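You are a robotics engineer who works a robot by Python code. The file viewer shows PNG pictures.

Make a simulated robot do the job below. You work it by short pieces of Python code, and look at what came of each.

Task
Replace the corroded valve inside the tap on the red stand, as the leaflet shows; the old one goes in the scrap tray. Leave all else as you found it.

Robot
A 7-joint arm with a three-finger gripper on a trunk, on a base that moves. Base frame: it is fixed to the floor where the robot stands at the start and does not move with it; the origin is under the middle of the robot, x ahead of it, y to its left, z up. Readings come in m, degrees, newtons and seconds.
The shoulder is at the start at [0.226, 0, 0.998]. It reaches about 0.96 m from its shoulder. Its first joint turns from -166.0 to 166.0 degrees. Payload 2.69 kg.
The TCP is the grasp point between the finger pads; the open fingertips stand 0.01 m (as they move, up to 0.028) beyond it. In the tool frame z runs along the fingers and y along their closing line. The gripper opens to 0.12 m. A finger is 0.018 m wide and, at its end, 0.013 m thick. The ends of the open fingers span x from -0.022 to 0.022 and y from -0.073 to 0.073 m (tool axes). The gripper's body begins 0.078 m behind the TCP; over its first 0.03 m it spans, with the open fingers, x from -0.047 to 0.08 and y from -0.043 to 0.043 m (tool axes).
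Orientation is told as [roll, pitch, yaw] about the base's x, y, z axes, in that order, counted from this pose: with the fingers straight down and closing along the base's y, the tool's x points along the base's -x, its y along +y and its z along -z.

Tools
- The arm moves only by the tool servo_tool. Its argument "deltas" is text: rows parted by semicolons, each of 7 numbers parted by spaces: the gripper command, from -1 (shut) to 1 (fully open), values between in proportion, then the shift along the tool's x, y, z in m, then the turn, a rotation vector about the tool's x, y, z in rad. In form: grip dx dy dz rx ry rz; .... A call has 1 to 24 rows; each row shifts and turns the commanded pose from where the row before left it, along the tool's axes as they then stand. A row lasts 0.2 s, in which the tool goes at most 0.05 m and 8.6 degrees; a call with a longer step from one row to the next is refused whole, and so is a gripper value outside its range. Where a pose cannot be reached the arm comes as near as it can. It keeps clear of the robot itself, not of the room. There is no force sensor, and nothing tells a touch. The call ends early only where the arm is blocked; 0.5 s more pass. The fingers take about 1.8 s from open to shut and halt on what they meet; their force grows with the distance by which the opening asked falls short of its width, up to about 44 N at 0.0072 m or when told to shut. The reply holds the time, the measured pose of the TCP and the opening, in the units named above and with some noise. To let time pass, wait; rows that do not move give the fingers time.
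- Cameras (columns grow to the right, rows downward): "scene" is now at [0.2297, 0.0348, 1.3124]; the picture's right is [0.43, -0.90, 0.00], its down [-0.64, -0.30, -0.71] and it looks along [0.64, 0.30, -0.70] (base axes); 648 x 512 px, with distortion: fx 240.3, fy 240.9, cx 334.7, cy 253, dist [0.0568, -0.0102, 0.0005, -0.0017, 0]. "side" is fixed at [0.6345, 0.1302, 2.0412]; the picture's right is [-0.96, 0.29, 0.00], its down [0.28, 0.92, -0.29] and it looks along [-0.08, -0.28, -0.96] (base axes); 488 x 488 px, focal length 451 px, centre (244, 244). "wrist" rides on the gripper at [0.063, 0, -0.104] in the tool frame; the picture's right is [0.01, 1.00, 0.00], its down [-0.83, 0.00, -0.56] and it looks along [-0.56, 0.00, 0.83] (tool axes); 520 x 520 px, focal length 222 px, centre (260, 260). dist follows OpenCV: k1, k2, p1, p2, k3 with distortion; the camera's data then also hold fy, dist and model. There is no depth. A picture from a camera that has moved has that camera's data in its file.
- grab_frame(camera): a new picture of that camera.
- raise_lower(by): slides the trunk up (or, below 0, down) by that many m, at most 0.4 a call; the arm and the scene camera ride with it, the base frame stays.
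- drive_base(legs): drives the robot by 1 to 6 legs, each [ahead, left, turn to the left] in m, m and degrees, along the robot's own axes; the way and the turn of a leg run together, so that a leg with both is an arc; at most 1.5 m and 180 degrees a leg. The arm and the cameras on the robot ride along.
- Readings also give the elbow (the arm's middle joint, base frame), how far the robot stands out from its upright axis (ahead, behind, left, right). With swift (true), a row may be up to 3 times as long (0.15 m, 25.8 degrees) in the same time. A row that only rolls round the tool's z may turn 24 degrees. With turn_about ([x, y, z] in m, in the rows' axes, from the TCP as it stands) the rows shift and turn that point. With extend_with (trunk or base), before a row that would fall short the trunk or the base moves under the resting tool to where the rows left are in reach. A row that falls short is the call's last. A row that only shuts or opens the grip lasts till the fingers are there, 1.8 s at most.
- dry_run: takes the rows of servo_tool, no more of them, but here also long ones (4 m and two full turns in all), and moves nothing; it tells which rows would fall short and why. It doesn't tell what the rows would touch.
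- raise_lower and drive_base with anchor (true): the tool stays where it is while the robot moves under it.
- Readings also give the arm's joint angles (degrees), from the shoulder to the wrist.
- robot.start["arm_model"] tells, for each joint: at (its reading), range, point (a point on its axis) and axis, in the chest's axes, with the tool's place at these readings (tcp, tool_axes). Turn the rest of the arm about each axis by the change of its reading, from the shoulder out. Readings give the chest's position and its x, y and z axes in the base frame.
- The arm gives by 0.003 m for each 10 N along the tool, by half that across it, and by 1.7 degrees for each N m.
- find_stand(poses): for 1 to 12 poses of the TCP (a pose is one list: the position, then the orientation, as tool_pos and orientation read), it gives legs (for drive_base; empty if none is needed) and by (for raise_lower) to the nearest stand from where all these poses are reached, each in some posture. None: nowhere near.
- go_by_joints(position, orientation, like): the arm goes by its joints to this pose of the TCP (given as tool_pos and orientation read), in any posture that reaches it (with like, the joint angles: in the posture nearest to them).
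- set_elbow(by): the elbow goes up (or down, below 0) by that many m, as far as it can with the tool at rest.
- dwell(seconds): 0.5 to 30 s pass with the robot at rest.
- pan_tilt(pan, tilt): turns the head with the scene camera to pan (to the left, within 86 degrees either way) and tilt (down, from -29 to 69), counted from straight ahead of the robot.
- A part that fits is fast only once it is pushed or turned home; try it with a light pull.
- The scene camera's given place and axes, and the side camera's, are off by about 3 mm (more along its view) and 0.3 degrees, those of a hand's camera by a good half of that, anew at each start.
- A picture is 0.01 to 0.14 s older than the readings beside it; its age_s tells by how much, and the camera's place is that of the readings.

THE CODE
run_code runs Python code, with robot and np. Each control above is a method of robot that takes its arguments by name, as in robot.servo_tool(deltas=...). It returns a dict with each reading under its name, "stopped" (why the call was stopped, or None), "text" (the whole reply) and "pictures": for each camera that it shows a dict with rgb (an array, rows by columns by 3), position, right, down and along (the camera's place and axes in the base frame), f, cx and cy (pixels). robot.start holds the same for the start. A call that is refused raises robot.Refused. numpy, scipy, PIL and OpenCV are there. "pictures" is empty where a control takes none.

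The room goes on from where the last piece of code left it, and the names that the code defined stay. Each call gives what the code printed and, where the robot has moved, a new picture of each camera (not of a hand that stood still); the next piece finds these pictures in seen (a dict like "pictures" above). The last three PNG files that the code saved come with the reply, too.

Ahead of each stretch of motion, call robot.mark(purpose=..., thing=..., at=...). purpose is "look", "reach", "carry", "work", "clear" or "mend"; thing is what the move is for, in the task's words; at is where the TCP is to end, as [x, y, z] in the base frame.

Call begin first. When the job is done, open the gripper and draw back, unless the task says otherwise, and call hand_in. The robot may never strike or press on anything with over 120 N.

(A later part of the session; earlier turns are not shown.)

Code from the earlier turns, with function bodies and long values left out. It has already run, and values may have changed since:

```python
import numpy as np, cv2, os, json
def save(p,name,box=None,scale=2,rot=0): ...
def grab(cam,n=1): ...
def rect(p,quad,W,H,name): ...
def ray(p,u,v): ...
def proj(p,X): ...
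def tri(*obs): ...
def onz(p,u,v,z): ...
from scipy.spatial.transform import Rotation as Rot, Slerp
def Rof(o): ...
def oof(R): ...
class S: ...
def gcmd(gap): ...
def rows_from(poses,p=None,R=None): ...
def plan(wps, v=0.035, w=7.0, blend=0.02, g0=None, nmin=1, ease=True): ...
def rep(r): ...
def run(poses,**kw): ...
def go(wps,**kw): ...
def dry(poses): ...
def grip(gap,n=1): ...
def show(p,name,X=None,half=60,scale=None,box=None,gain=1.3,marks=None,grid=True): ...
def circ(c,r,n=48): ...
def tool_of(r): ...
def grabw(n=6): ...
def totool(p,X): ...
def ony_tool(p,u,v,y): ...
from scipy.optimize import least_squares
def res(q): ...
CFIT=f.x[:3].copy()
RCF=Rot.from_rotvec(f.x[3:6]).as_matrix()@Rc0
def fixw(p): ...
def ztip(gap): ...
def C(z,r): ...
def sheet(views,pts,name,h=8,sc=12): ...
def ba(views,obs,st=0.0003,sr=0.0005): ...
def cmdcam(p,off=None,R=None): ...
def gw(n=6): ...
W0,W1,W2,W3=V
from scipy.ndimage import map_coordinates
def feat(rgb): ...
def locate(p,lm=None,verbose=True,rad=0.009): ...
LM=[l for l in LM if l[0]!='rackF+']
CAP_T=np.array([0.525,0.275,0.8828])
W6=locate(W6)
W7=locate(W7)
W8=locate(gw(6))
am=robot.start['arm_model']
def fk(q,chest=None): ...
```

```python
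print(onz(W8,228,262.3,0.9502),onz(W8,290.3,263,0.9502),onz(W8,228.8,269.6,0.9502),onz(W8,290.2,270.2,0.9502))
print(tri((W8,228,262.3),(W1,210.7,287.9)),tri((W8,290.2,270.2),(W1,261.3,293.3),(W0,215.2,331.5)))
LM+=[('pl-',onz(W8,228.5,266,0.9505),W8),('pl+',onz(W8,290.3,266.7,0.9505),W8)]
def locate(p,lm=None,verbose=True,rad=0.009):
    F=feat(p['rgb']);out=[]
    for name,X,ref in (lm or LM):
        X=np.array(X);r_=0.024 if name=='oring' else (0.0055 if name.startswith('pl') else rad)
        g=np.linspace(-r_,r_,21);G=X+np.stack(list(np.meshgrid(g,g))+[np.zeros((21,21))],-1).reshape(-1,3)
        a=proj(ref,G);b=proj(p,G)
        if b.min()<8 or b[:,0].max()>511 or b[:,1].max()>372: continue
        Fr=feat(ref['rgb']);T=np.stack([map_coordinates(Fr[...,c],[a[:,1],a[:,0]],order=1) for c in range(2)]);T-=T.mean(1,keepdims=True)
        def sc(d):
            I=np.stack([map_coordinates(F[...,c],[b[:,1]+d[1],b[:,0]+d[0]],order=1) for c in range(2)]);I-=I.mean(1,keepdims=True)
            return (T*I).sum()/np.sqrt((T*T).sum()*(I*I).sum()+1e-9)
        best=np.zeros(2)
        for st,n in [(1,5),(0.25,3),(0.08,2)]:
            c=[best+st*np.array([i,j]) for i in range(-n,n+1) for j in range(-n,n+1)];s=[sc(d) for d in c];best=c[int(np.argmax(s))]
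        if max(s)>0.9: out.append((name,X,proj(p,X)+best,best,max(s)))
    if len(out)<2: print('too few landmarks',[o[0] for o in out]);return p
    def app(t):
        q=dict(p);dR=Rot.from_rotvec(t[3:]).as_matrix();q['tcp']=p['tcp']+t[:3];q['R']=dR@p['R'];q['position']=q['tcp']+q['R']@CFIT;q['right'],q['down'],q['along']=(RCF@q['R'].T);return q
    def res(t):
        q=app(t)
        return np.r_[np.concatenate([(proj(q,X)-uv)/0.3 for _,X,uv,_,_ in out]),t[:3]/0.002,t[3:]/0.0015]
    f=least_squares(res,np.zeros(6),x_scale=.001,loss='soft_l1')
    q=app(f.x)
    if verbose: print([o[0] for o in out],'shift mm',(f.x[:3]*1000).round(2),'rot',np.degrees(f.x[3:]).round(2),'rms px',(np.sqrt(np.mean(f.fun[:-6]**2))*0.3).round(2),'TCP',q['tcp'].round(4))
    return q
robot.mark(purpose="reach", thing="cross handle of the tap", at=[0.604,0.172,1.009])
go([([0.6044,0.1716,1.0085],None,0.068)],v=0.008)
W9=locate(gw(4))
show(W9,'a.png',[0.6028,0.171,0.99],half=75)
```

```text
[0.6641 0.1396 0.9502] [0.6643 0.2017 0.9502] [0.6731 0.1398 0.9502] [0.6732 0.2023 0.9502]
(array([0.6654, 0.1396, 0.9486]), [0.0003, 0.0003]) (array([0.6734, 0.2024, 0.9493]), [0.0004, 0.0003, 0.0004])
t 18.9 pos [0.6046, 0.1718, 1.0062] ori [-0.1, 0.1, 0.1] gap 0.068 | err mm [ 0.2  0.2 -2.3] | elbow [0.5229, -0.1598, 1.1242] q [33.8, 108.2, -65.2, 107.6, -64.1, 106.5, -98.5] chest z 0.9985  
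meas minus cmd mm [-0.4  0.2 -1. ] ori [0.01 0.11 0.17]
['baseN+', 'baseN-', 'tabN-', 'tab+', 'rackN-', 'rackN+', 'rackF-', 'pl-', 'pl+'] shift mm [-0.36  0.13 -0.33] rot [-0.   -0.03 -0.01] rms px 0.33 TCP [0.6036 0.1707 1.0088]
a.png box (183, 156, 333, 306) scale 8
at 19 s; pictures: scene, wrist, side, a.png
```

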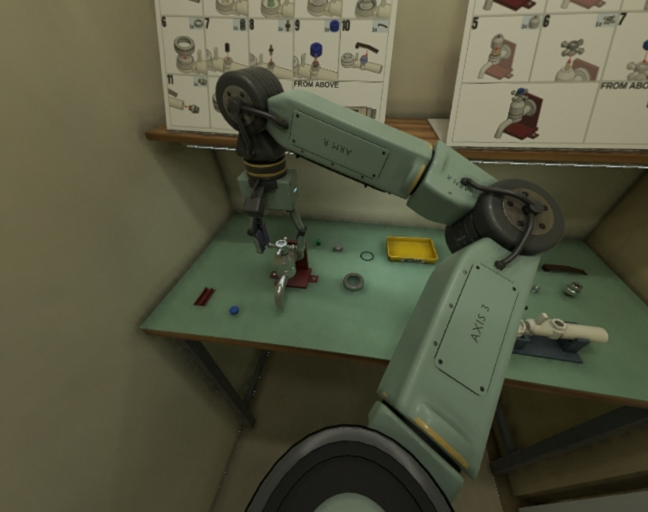

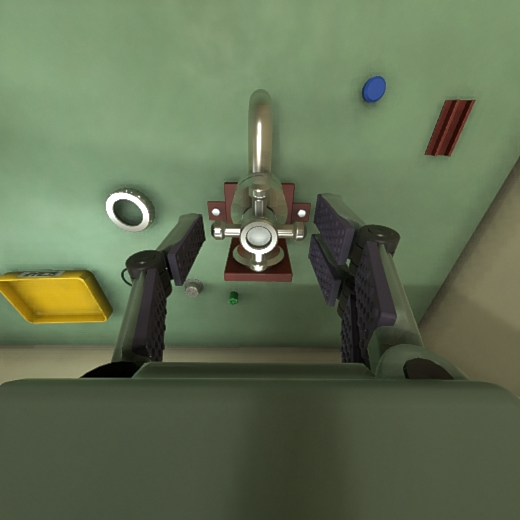

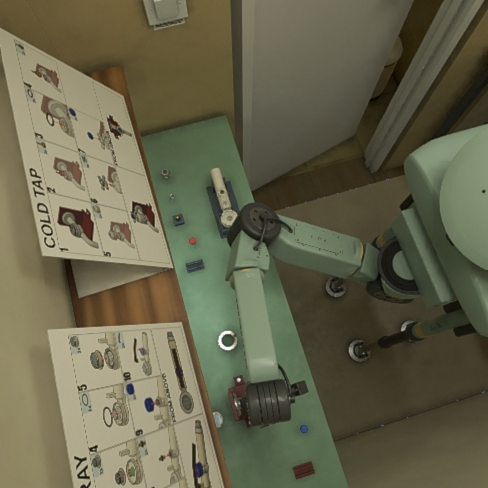

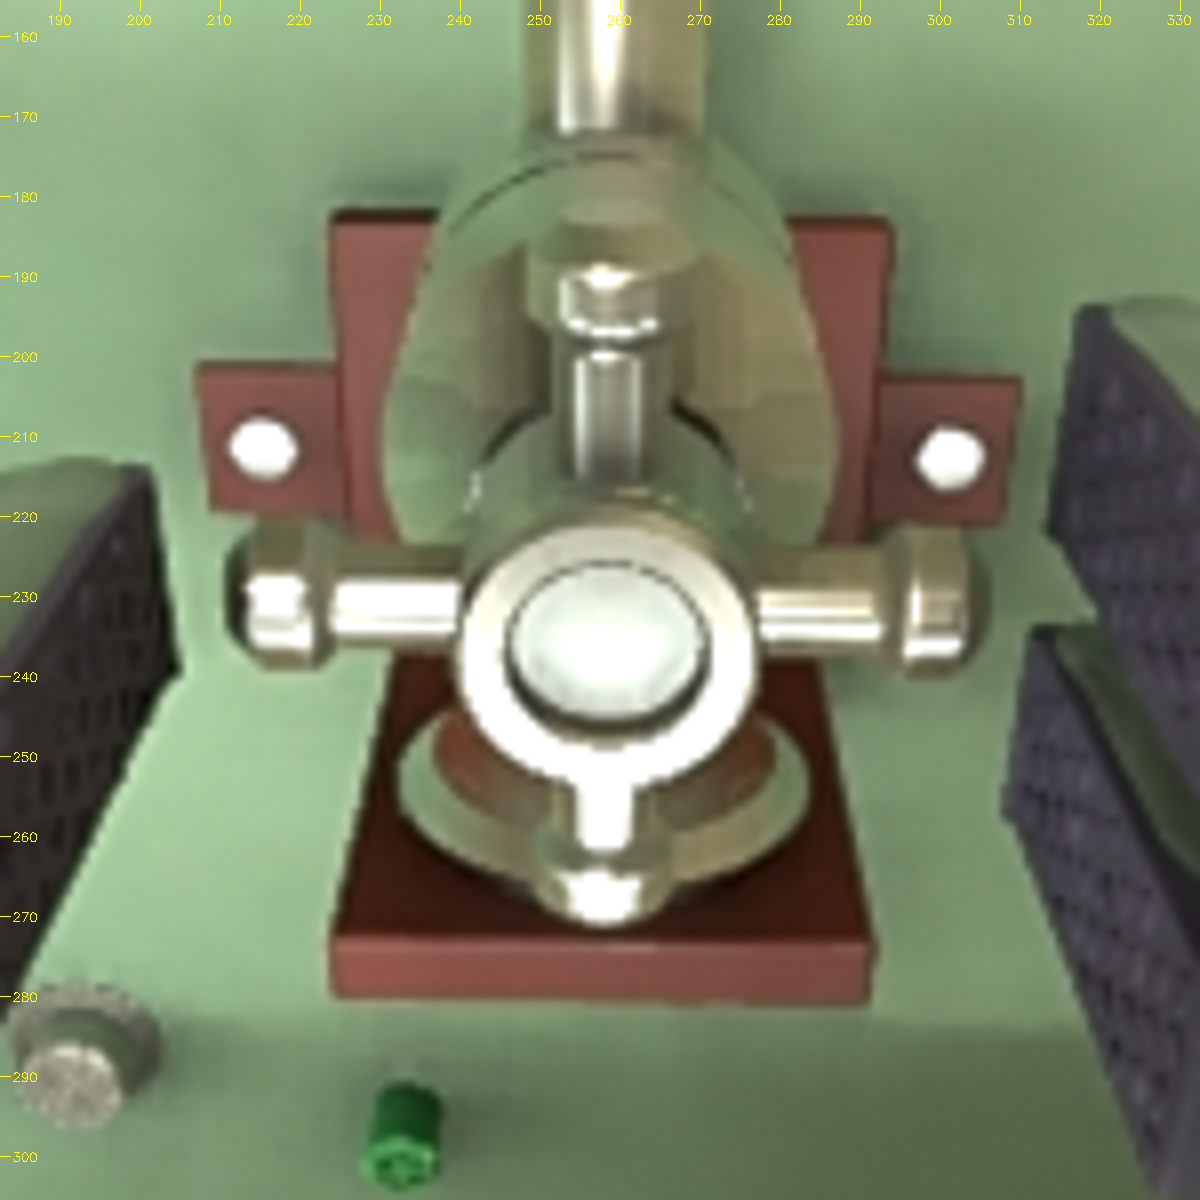

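```python
grip(0.047)
H_G=S.p.copy();WH0=locate(gw(4))
robot.mark(purpose="work", thing="cross handle (pull it off)", at=[0.604,0.172,1.02])
go([(S.p+[0,0,0.010],)],v=0.004)
WH1=locate(gw(4))
show(WH0,'a.png',box=(190,160,330,300))
show(WH1,'b.png',box=(190,160,330,300))
```

```text
t 19.9 pos [0.6046, 0.1717, 1.0065] ori [-0.1, 0.0, 0.0] gap 0.0567 | err mm [ 0.2  0.1 -2. ] | elbow [0.5229, -0.1598, 1.1242] q [33.7, 108.3, -65.2, 107.6, -64.0, 106.6, -98.4] chest z 0.9985  
meas minus cmd mm [-0.4  0.1 -0.7] ori [-0.05  0.09  0.09]
['baseN+', 'baseN-', 'tabN-', 'rackN-', 'rackN+', 'rackF-', 'pl-', 'pl+'] shift mm [-0.33  0.01 -0.12] rot [-0.   -0.01 -0.02] rms px 0.12 TCP [0.6037 0.1706 1.009 ]
t 21.2 pos [0.6034, 0.1719, 1.0169] ori [-0.1, 0.0, 0.1] gap 0.0567 | err mm [-1.   0.3 -1.6] | elbow [0.5244, -0.1583, 1.1316] q [33.5, 109.0, -64.4, 106.6, -63.3, 107.4, -98.6] chest z 0.9985  
meas minus cmd mm [-0.9  0.1  0. ] ori [-0.03  0.05  0.14]
['baseN+', 'baseN-', 'tabN-', 'rackN-', 'rackN+', 'rackF-', 'pl-', 'pl+'] shift mm [-0.81  0.37  0.08] rot [ 0.01  0.   -0.01] rms px 0.11 TCP [0.6032 0.171  1.0192]
a.png box (190, 160, 330, 300) scale 8
b.png box (190, 160, 330, 300) scale 8
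at 21 s; pictures: scene, wrist, side, a.png, b.png
```

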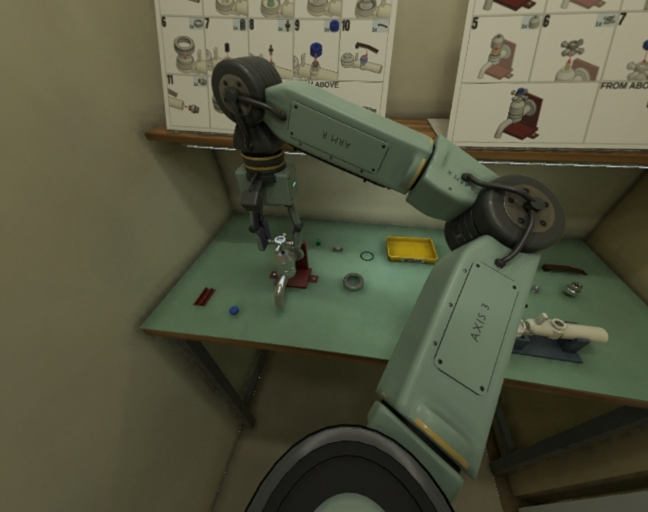

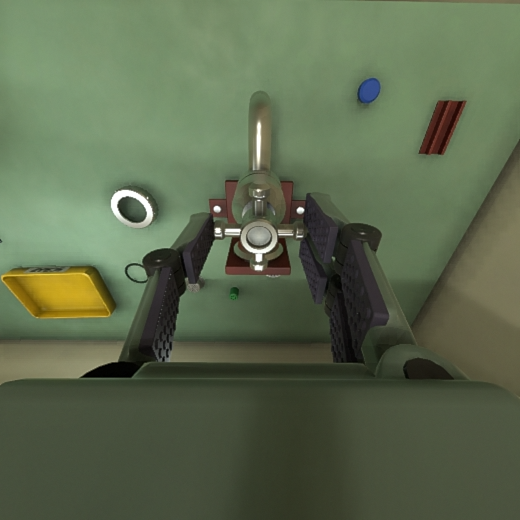

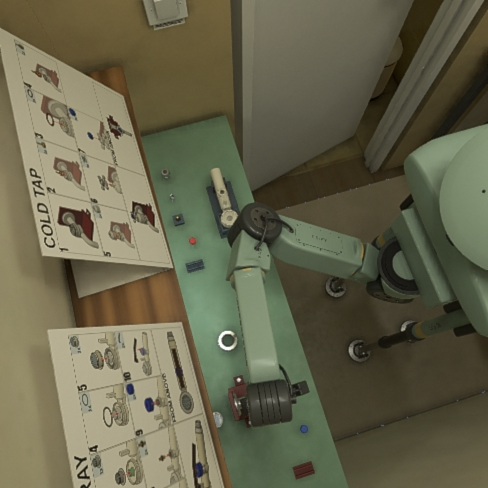

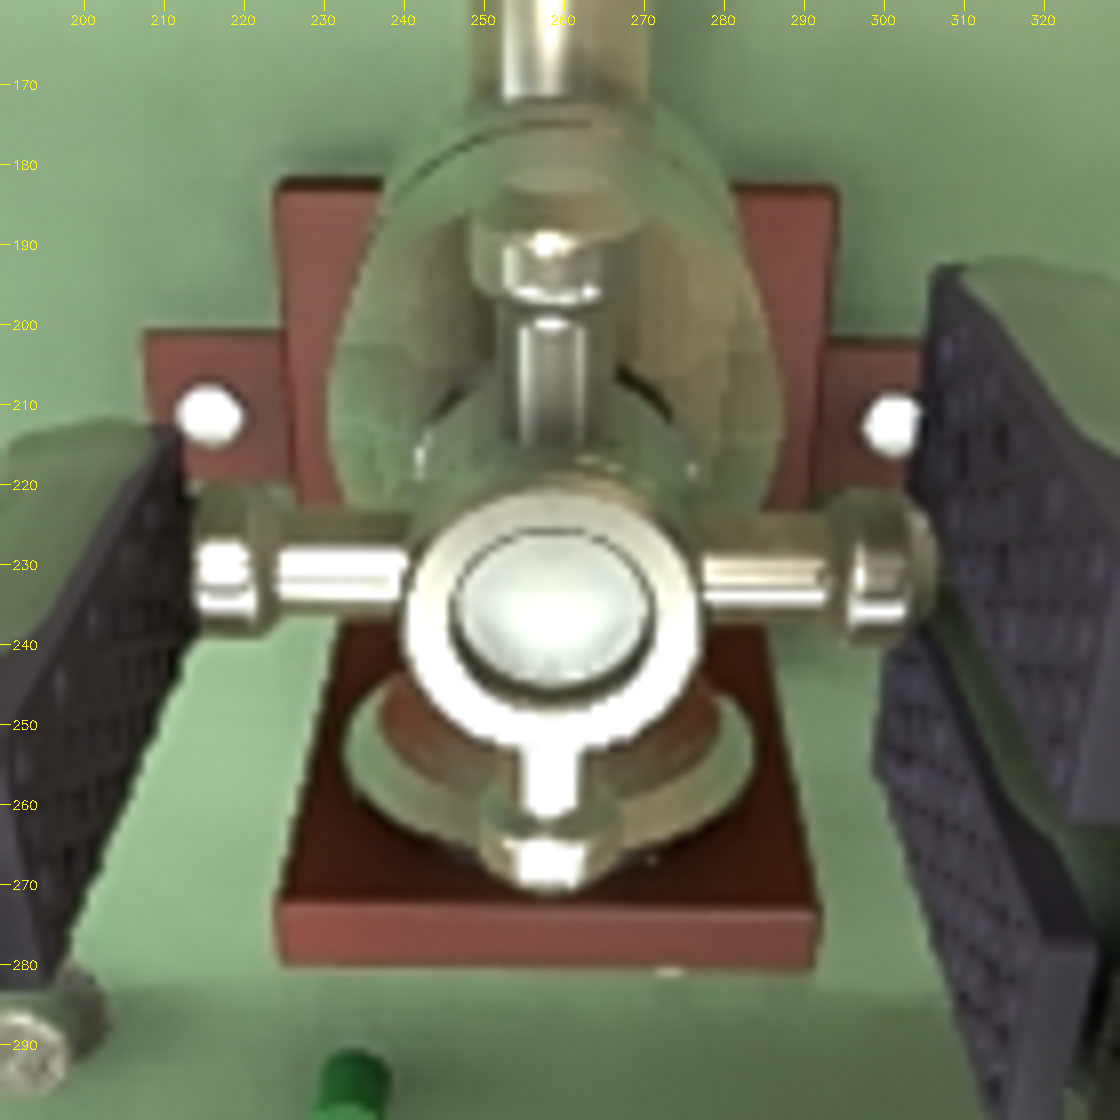

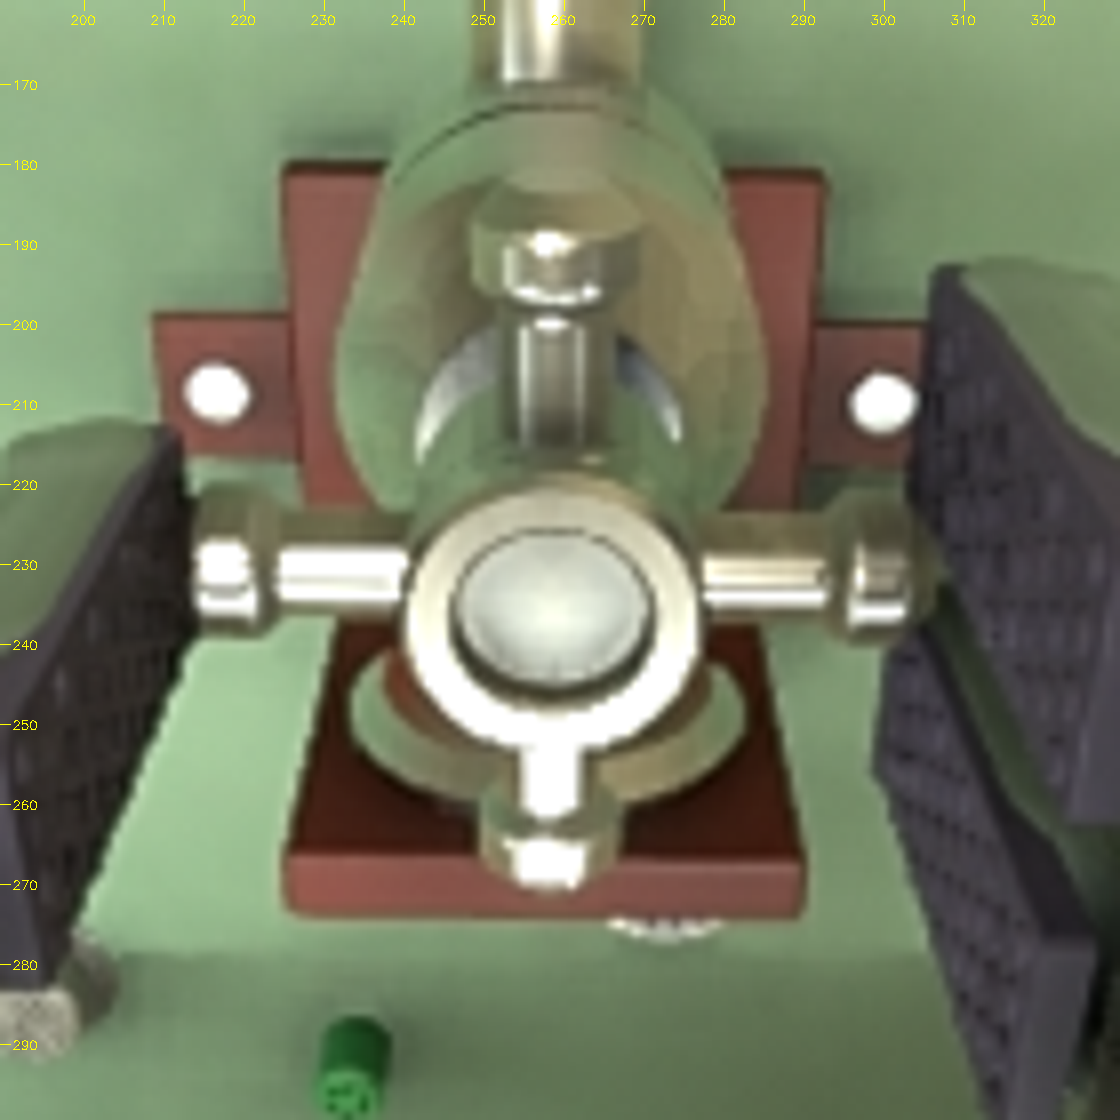

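```python
robot.mark(purpose="carry", thing="cross handle (lay it aside)", at=[0.54,0.0,0.882])
go([(S.p+[0,0,0.019],)],v=0.008)
WH2=locate(gw(4));H_HOV=S.p.copy()
go([([0.6044,0.1716,1.048],),([0.56,0.04,1.035],),([0.54,0.0,0.96],),([0.54,0.0,0.897],)],v=0.035,blend=0.03)
WH3=gw(4);sB=grab('scene',6)
show(WH2,'a.png',box=(190,160,330,300))
def Ct(p,z,r,x=0.0008,y=0.0003): return (circ([x,y,z],r))@p['R'].T+p['tcp']
show(WH3,'b.png',box=(190,160,330,300),marks=[Ct(WH3,0.011,0.011),Ct(WH3,0.032,0.0115)])
show(sB,'c.png',[0.603,0.171,0.96],half=35,gain=1.7)
```

```text
t 22.6 pos [0.6041, 0.1722, 1.0361] ori [-0.1, 0.1, 0.1] gap 0.0567 | err mm [-0.3  0.6 -1.4] | elbow [0.5213, -0.153, 1.1399] q [33.0, 110.4, -63.0, 104.3, -61.9, 109.0, -99.1] chest z 0.9985  
meas minus cmd mm [-0.8  0.6 -1.6] ori [-0.01  0.11  0.13]
['baseN+', 'baseN-', 'tabN-', 'rackN-', 'rackN+', 'rackF-', 'pl-', 'pl+'] shift mm [-1.2   0.31 -0.06] rot [ 0.03 -0.   -0.01] rms px 0.16 TCP [0.6028 0.1709 1.038 ]
t 25.2 pos [0.541, 0.001, 0.8977] ori [0.0, 0.1, 0.1] gap 0.0567 | err mm [1.  1.  0.7] | elbow [0.382, -0.319, 1.0708] q [69.3, 100.1, -69.0, 134.7, -67.8, 97.3, -111.5] chest z 0.9983  
meas minus cmd mm [ 0.2  1.9 -0.7] ori [0.08 0.14 0.2 ]
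a.png box (190, 160, 330, 300) scale 8
b.png box (190, 160, 330, 300) scale 8
c.png box (250, 221, 320, 291) scale 17
at 25 s; pictures: scene, wrist, side, a.png, b.png, c.png
```

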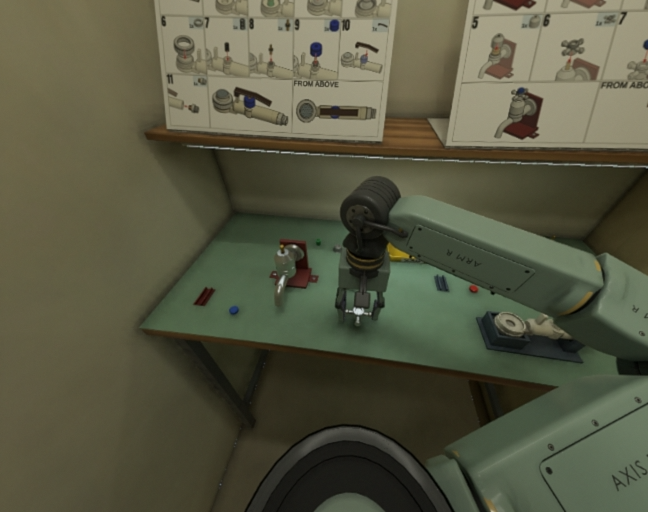

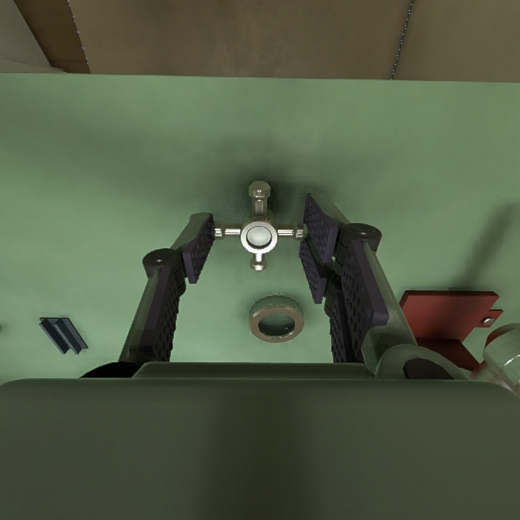

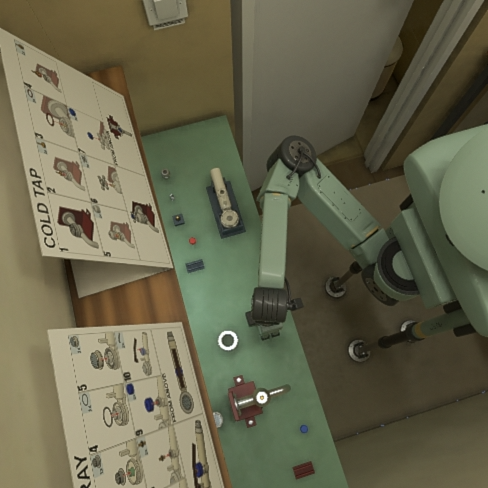

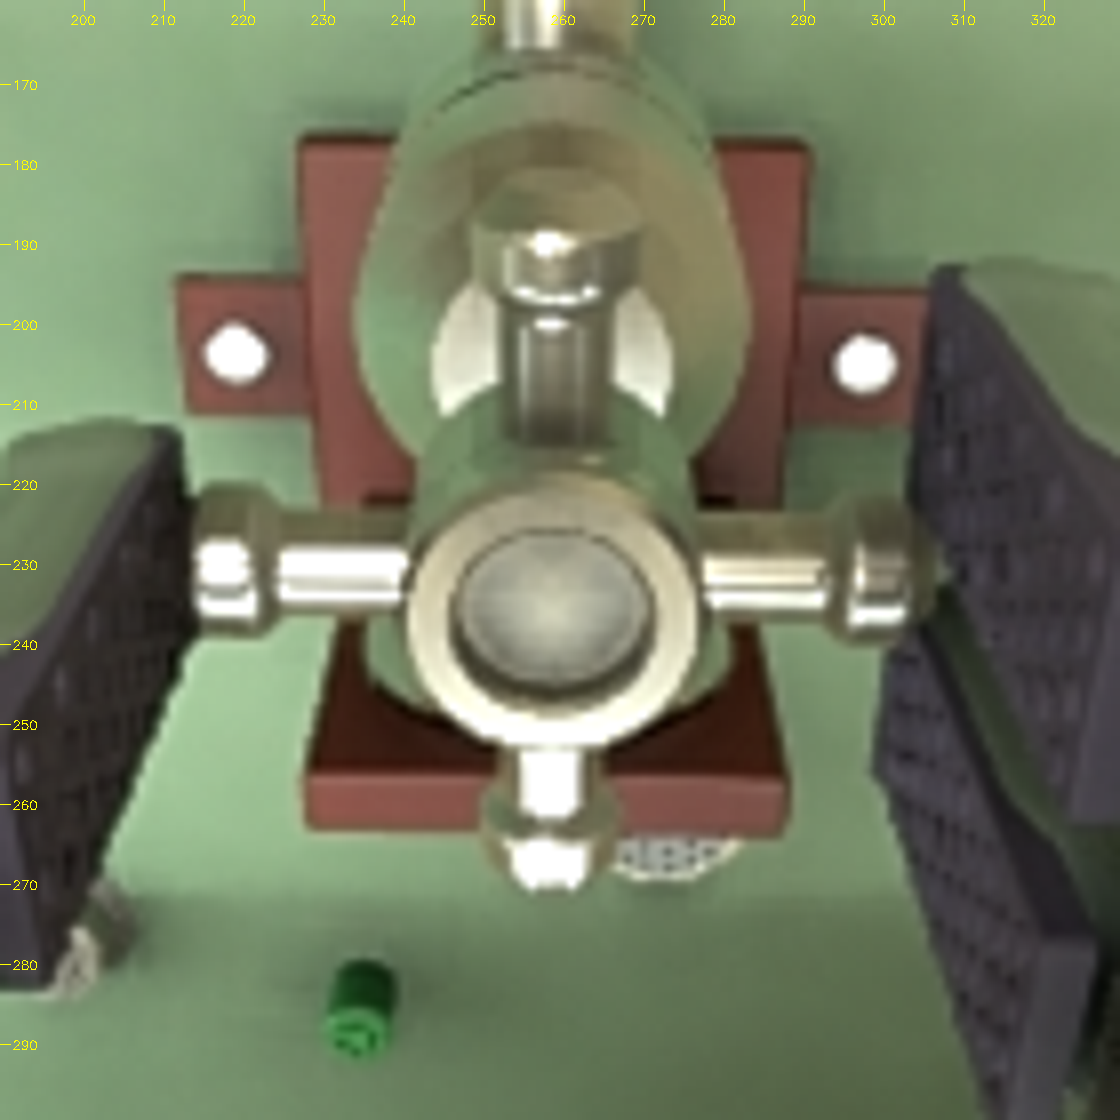

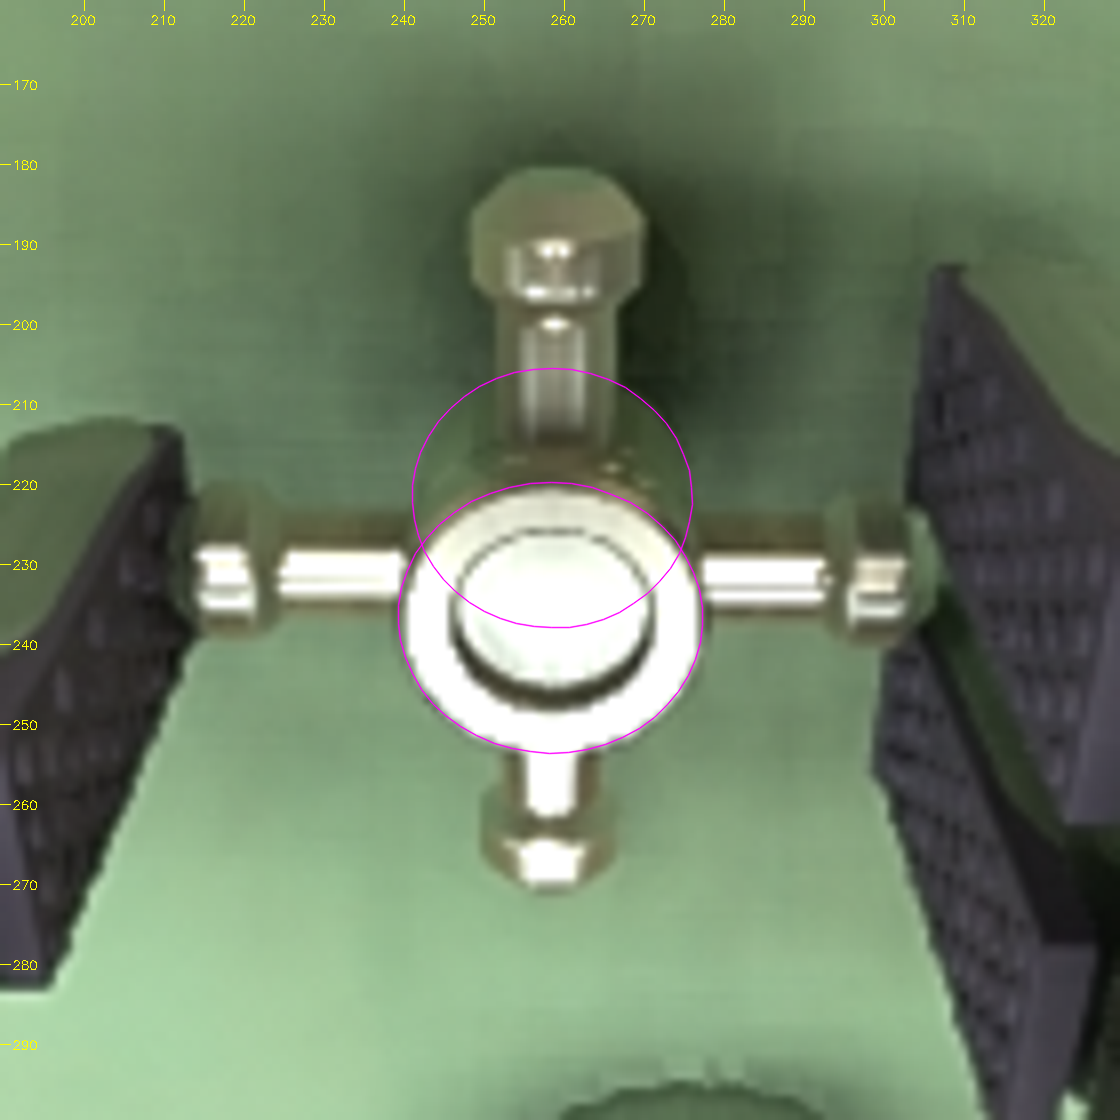

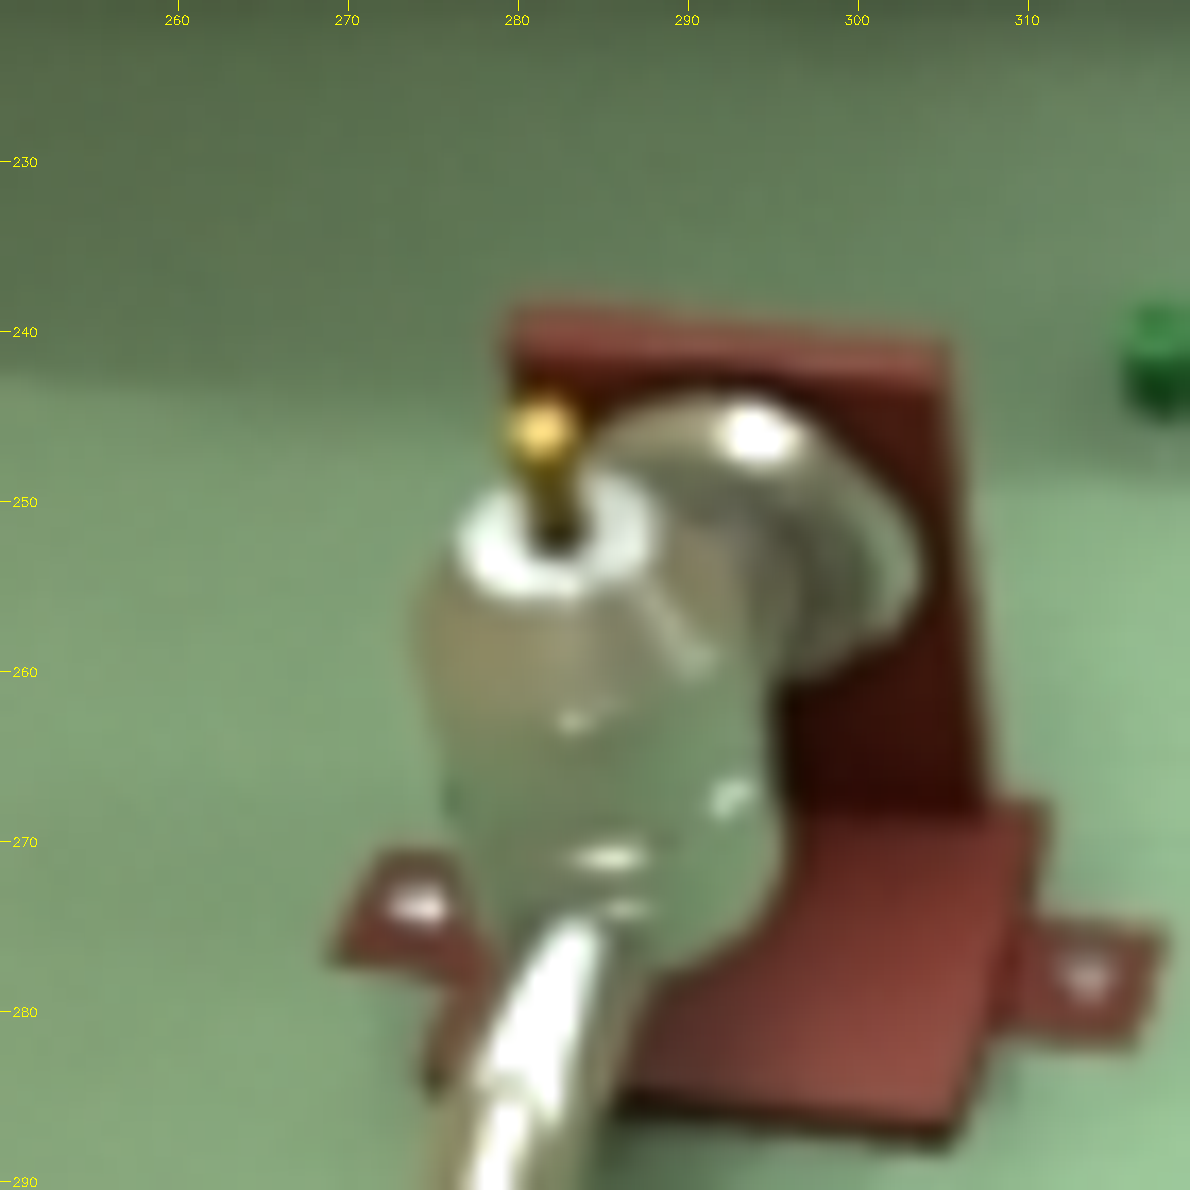

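```python
H_T=np.array([0.54,0.0,0.8803])
go([(H_T,)],v=0.008)
WH4=gw(4)
robot.mark(purpose="clear", thing="cross handle", at=list(H_T))
run([(S.p.copy(),S.R.copy(),gcmd(g)) for g in (0.056,0.062,0.068)])
WH5=gw(4)
show(WH4,'a.png',box=(190,160,330,300))
show(WH5,'b.png',box=(190,160,330,300))
# shroud profile from earlier pictures
mk=[C(0.976,.0115),C(0.962,.019),C(0.932,.021),C(0.915,.021)]
show(cmdcam(W1),'c.png',[0.603,0.171,0.95],half=35,marks=mk)
```

```text
t 26.5 pos [0.5406, 0.0015, 0.8832] ori [-0.1, 0.0, 0.1] gap 0.0567 | err mm [0.6 1.5 2.9] | elbow [0.3818, -0.3232, 1.0632] q [69.5, 99.1, -70.9, 135.7, -69.9, 96.4, -111.4] chest z 0.9983  
meas minus cmd mm [-0.3  1.1  4.7] ori [ 0.05 -0.03  0.19]
t 27.7 pos [0.5394, 0.0012, 0.8797] ori [-0.1, 0.0, 0.1] gap 0.0675 | err mm [-0.6  1.2 -0.6] | elbow [0.3818, -0.3201, 1.0637] q [69.7, 98.9, -71.4, 136.0, -70.4, 96.2, -111.3] chest z 0.998  
meas minus cmd mm [-0.9  0.2  0.8] ori [0.02 0.08 0.12]
a.png box (190, 160, 330, 300) scale 8
b.png box (190, 160, 330, 300) scale 8
c.png box (197, 209, 267, 279) scale 17
at 28 s; pictures: scene, wrist, side, a.png, b.png, c.png
```

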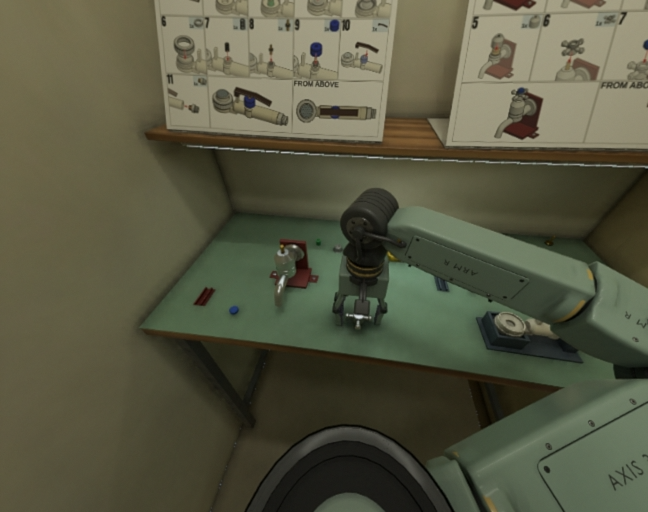

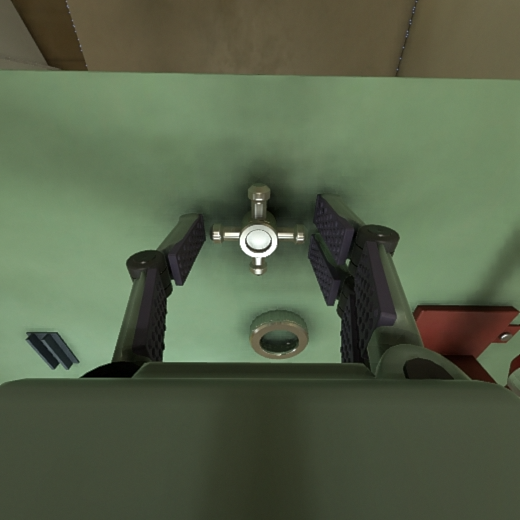

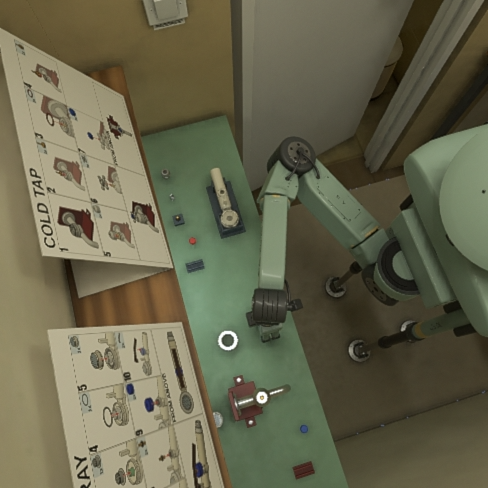

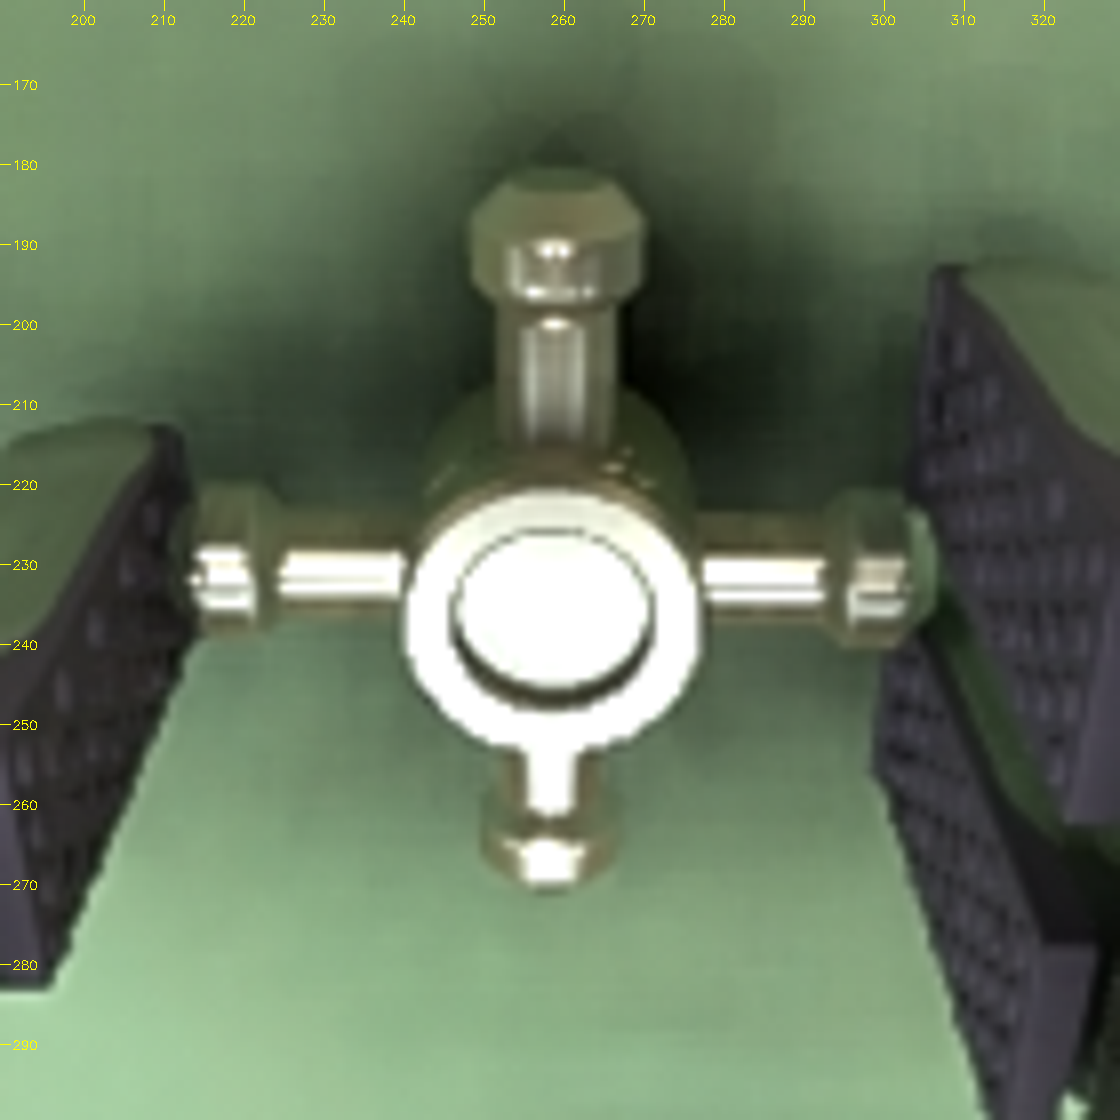

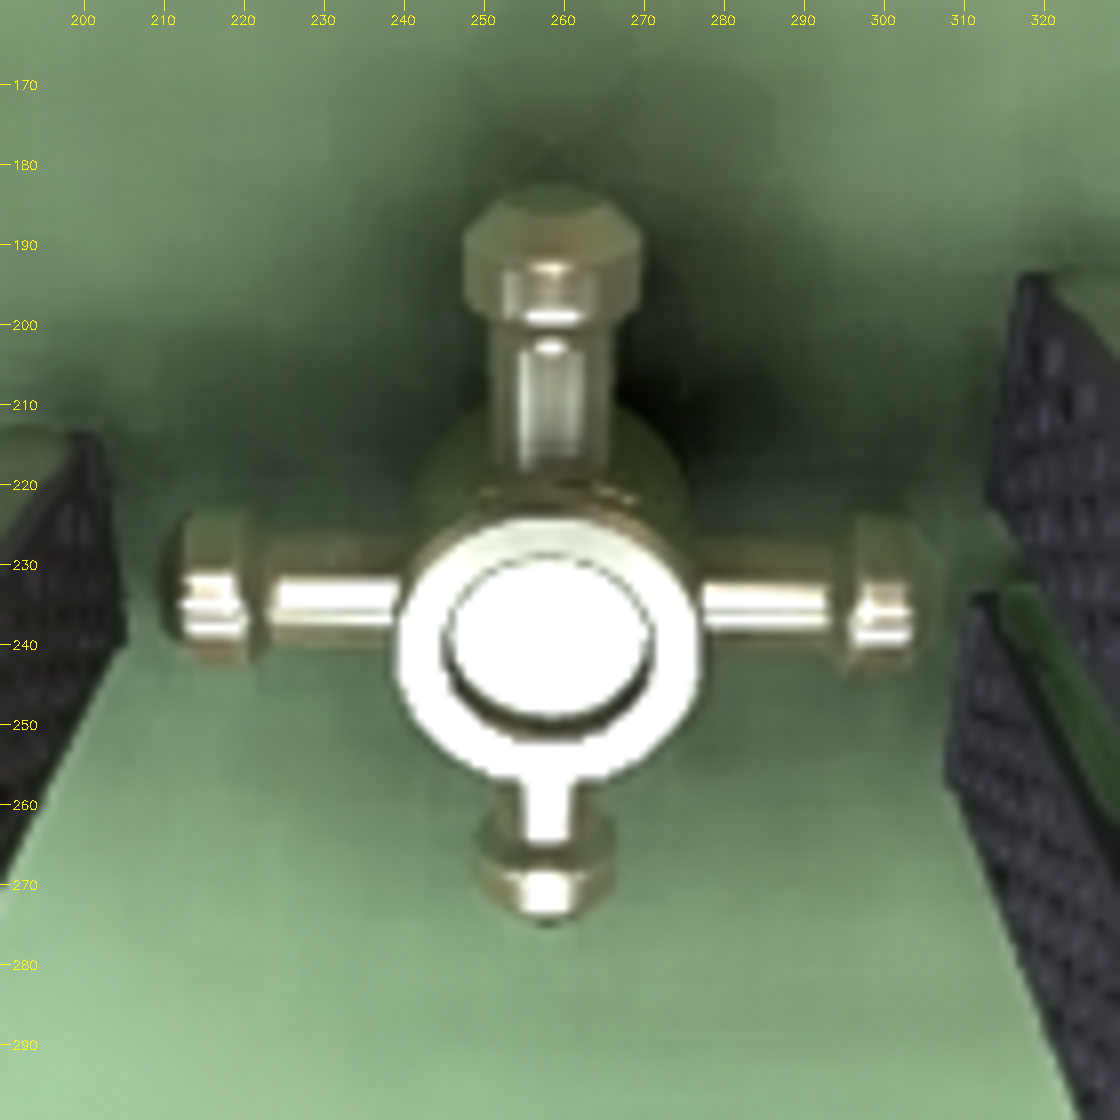

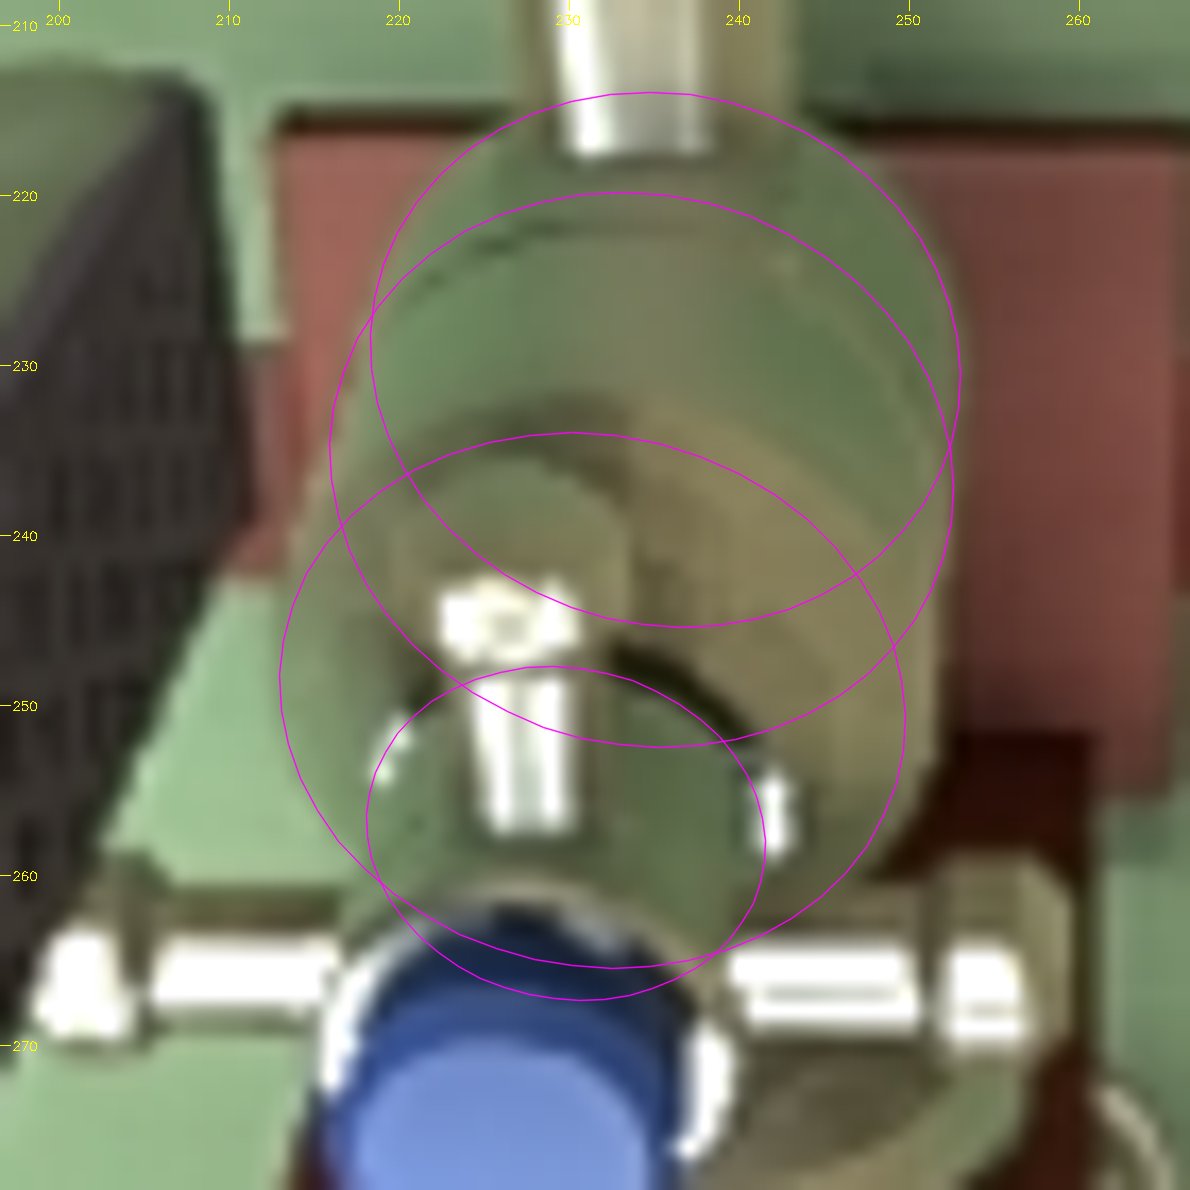

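```python
robot.mark(purpose="reach", thing="shroud of the tap", at=[0.604,0.172,0.971])
go([([0.54,0.0,0.94],None,0.068),([0.56,0.05,1.03],None,0.064),([0.6040,0.1715,1.035],None,0.058),([0.6040,0.1715,1.0],None,0.056)],v=0.035,blend=0.03)
WS0=locate(gw(6))
mk=[C(0.976,.0115),C(0.960,.0205),C(0.936,.0205),C(0.992,.004)]
show(WS0,'a.png',[0.603,0.171,0.96],half=45,marks=mk)
show(WS0,'b.png',[0.603,0.171,0.985],half=22,gain=1.0)
```

```text
t 30.6 pos [0.6032, 0.171, 0.9998] ori [0.1, 0.0, 0.1] gap 0.0572 | err mm [-0.8 -0.5 -0.2] | elbow [0.5041, -0.165, 1.1581] q [36.9, 114.3, -69.9, 108.5, -60.1, 99.5, -101.7] chest z 0.9985  
meas minus cmd mm [-0.5  1.4  0.4] ori [0.03 0.15 0.19]
['baseN+', 'baseN-', 'tabN-', 'rackN-', 'rackN+', 'rackF-', 'pl-', 'pl+'] shift mm [-0.14  0.41  1.12] rot [ 0.03 -0.02 -0.05] rms px 0.18 TCP [0.6035 0.1709 1.0017]
a.png box (213, 172, 303, 262) scale 13
b.png box (235, 211, 279, 255) scale 27
at 31 s; pictures: scene, wrist, side, a.png, b.png
```

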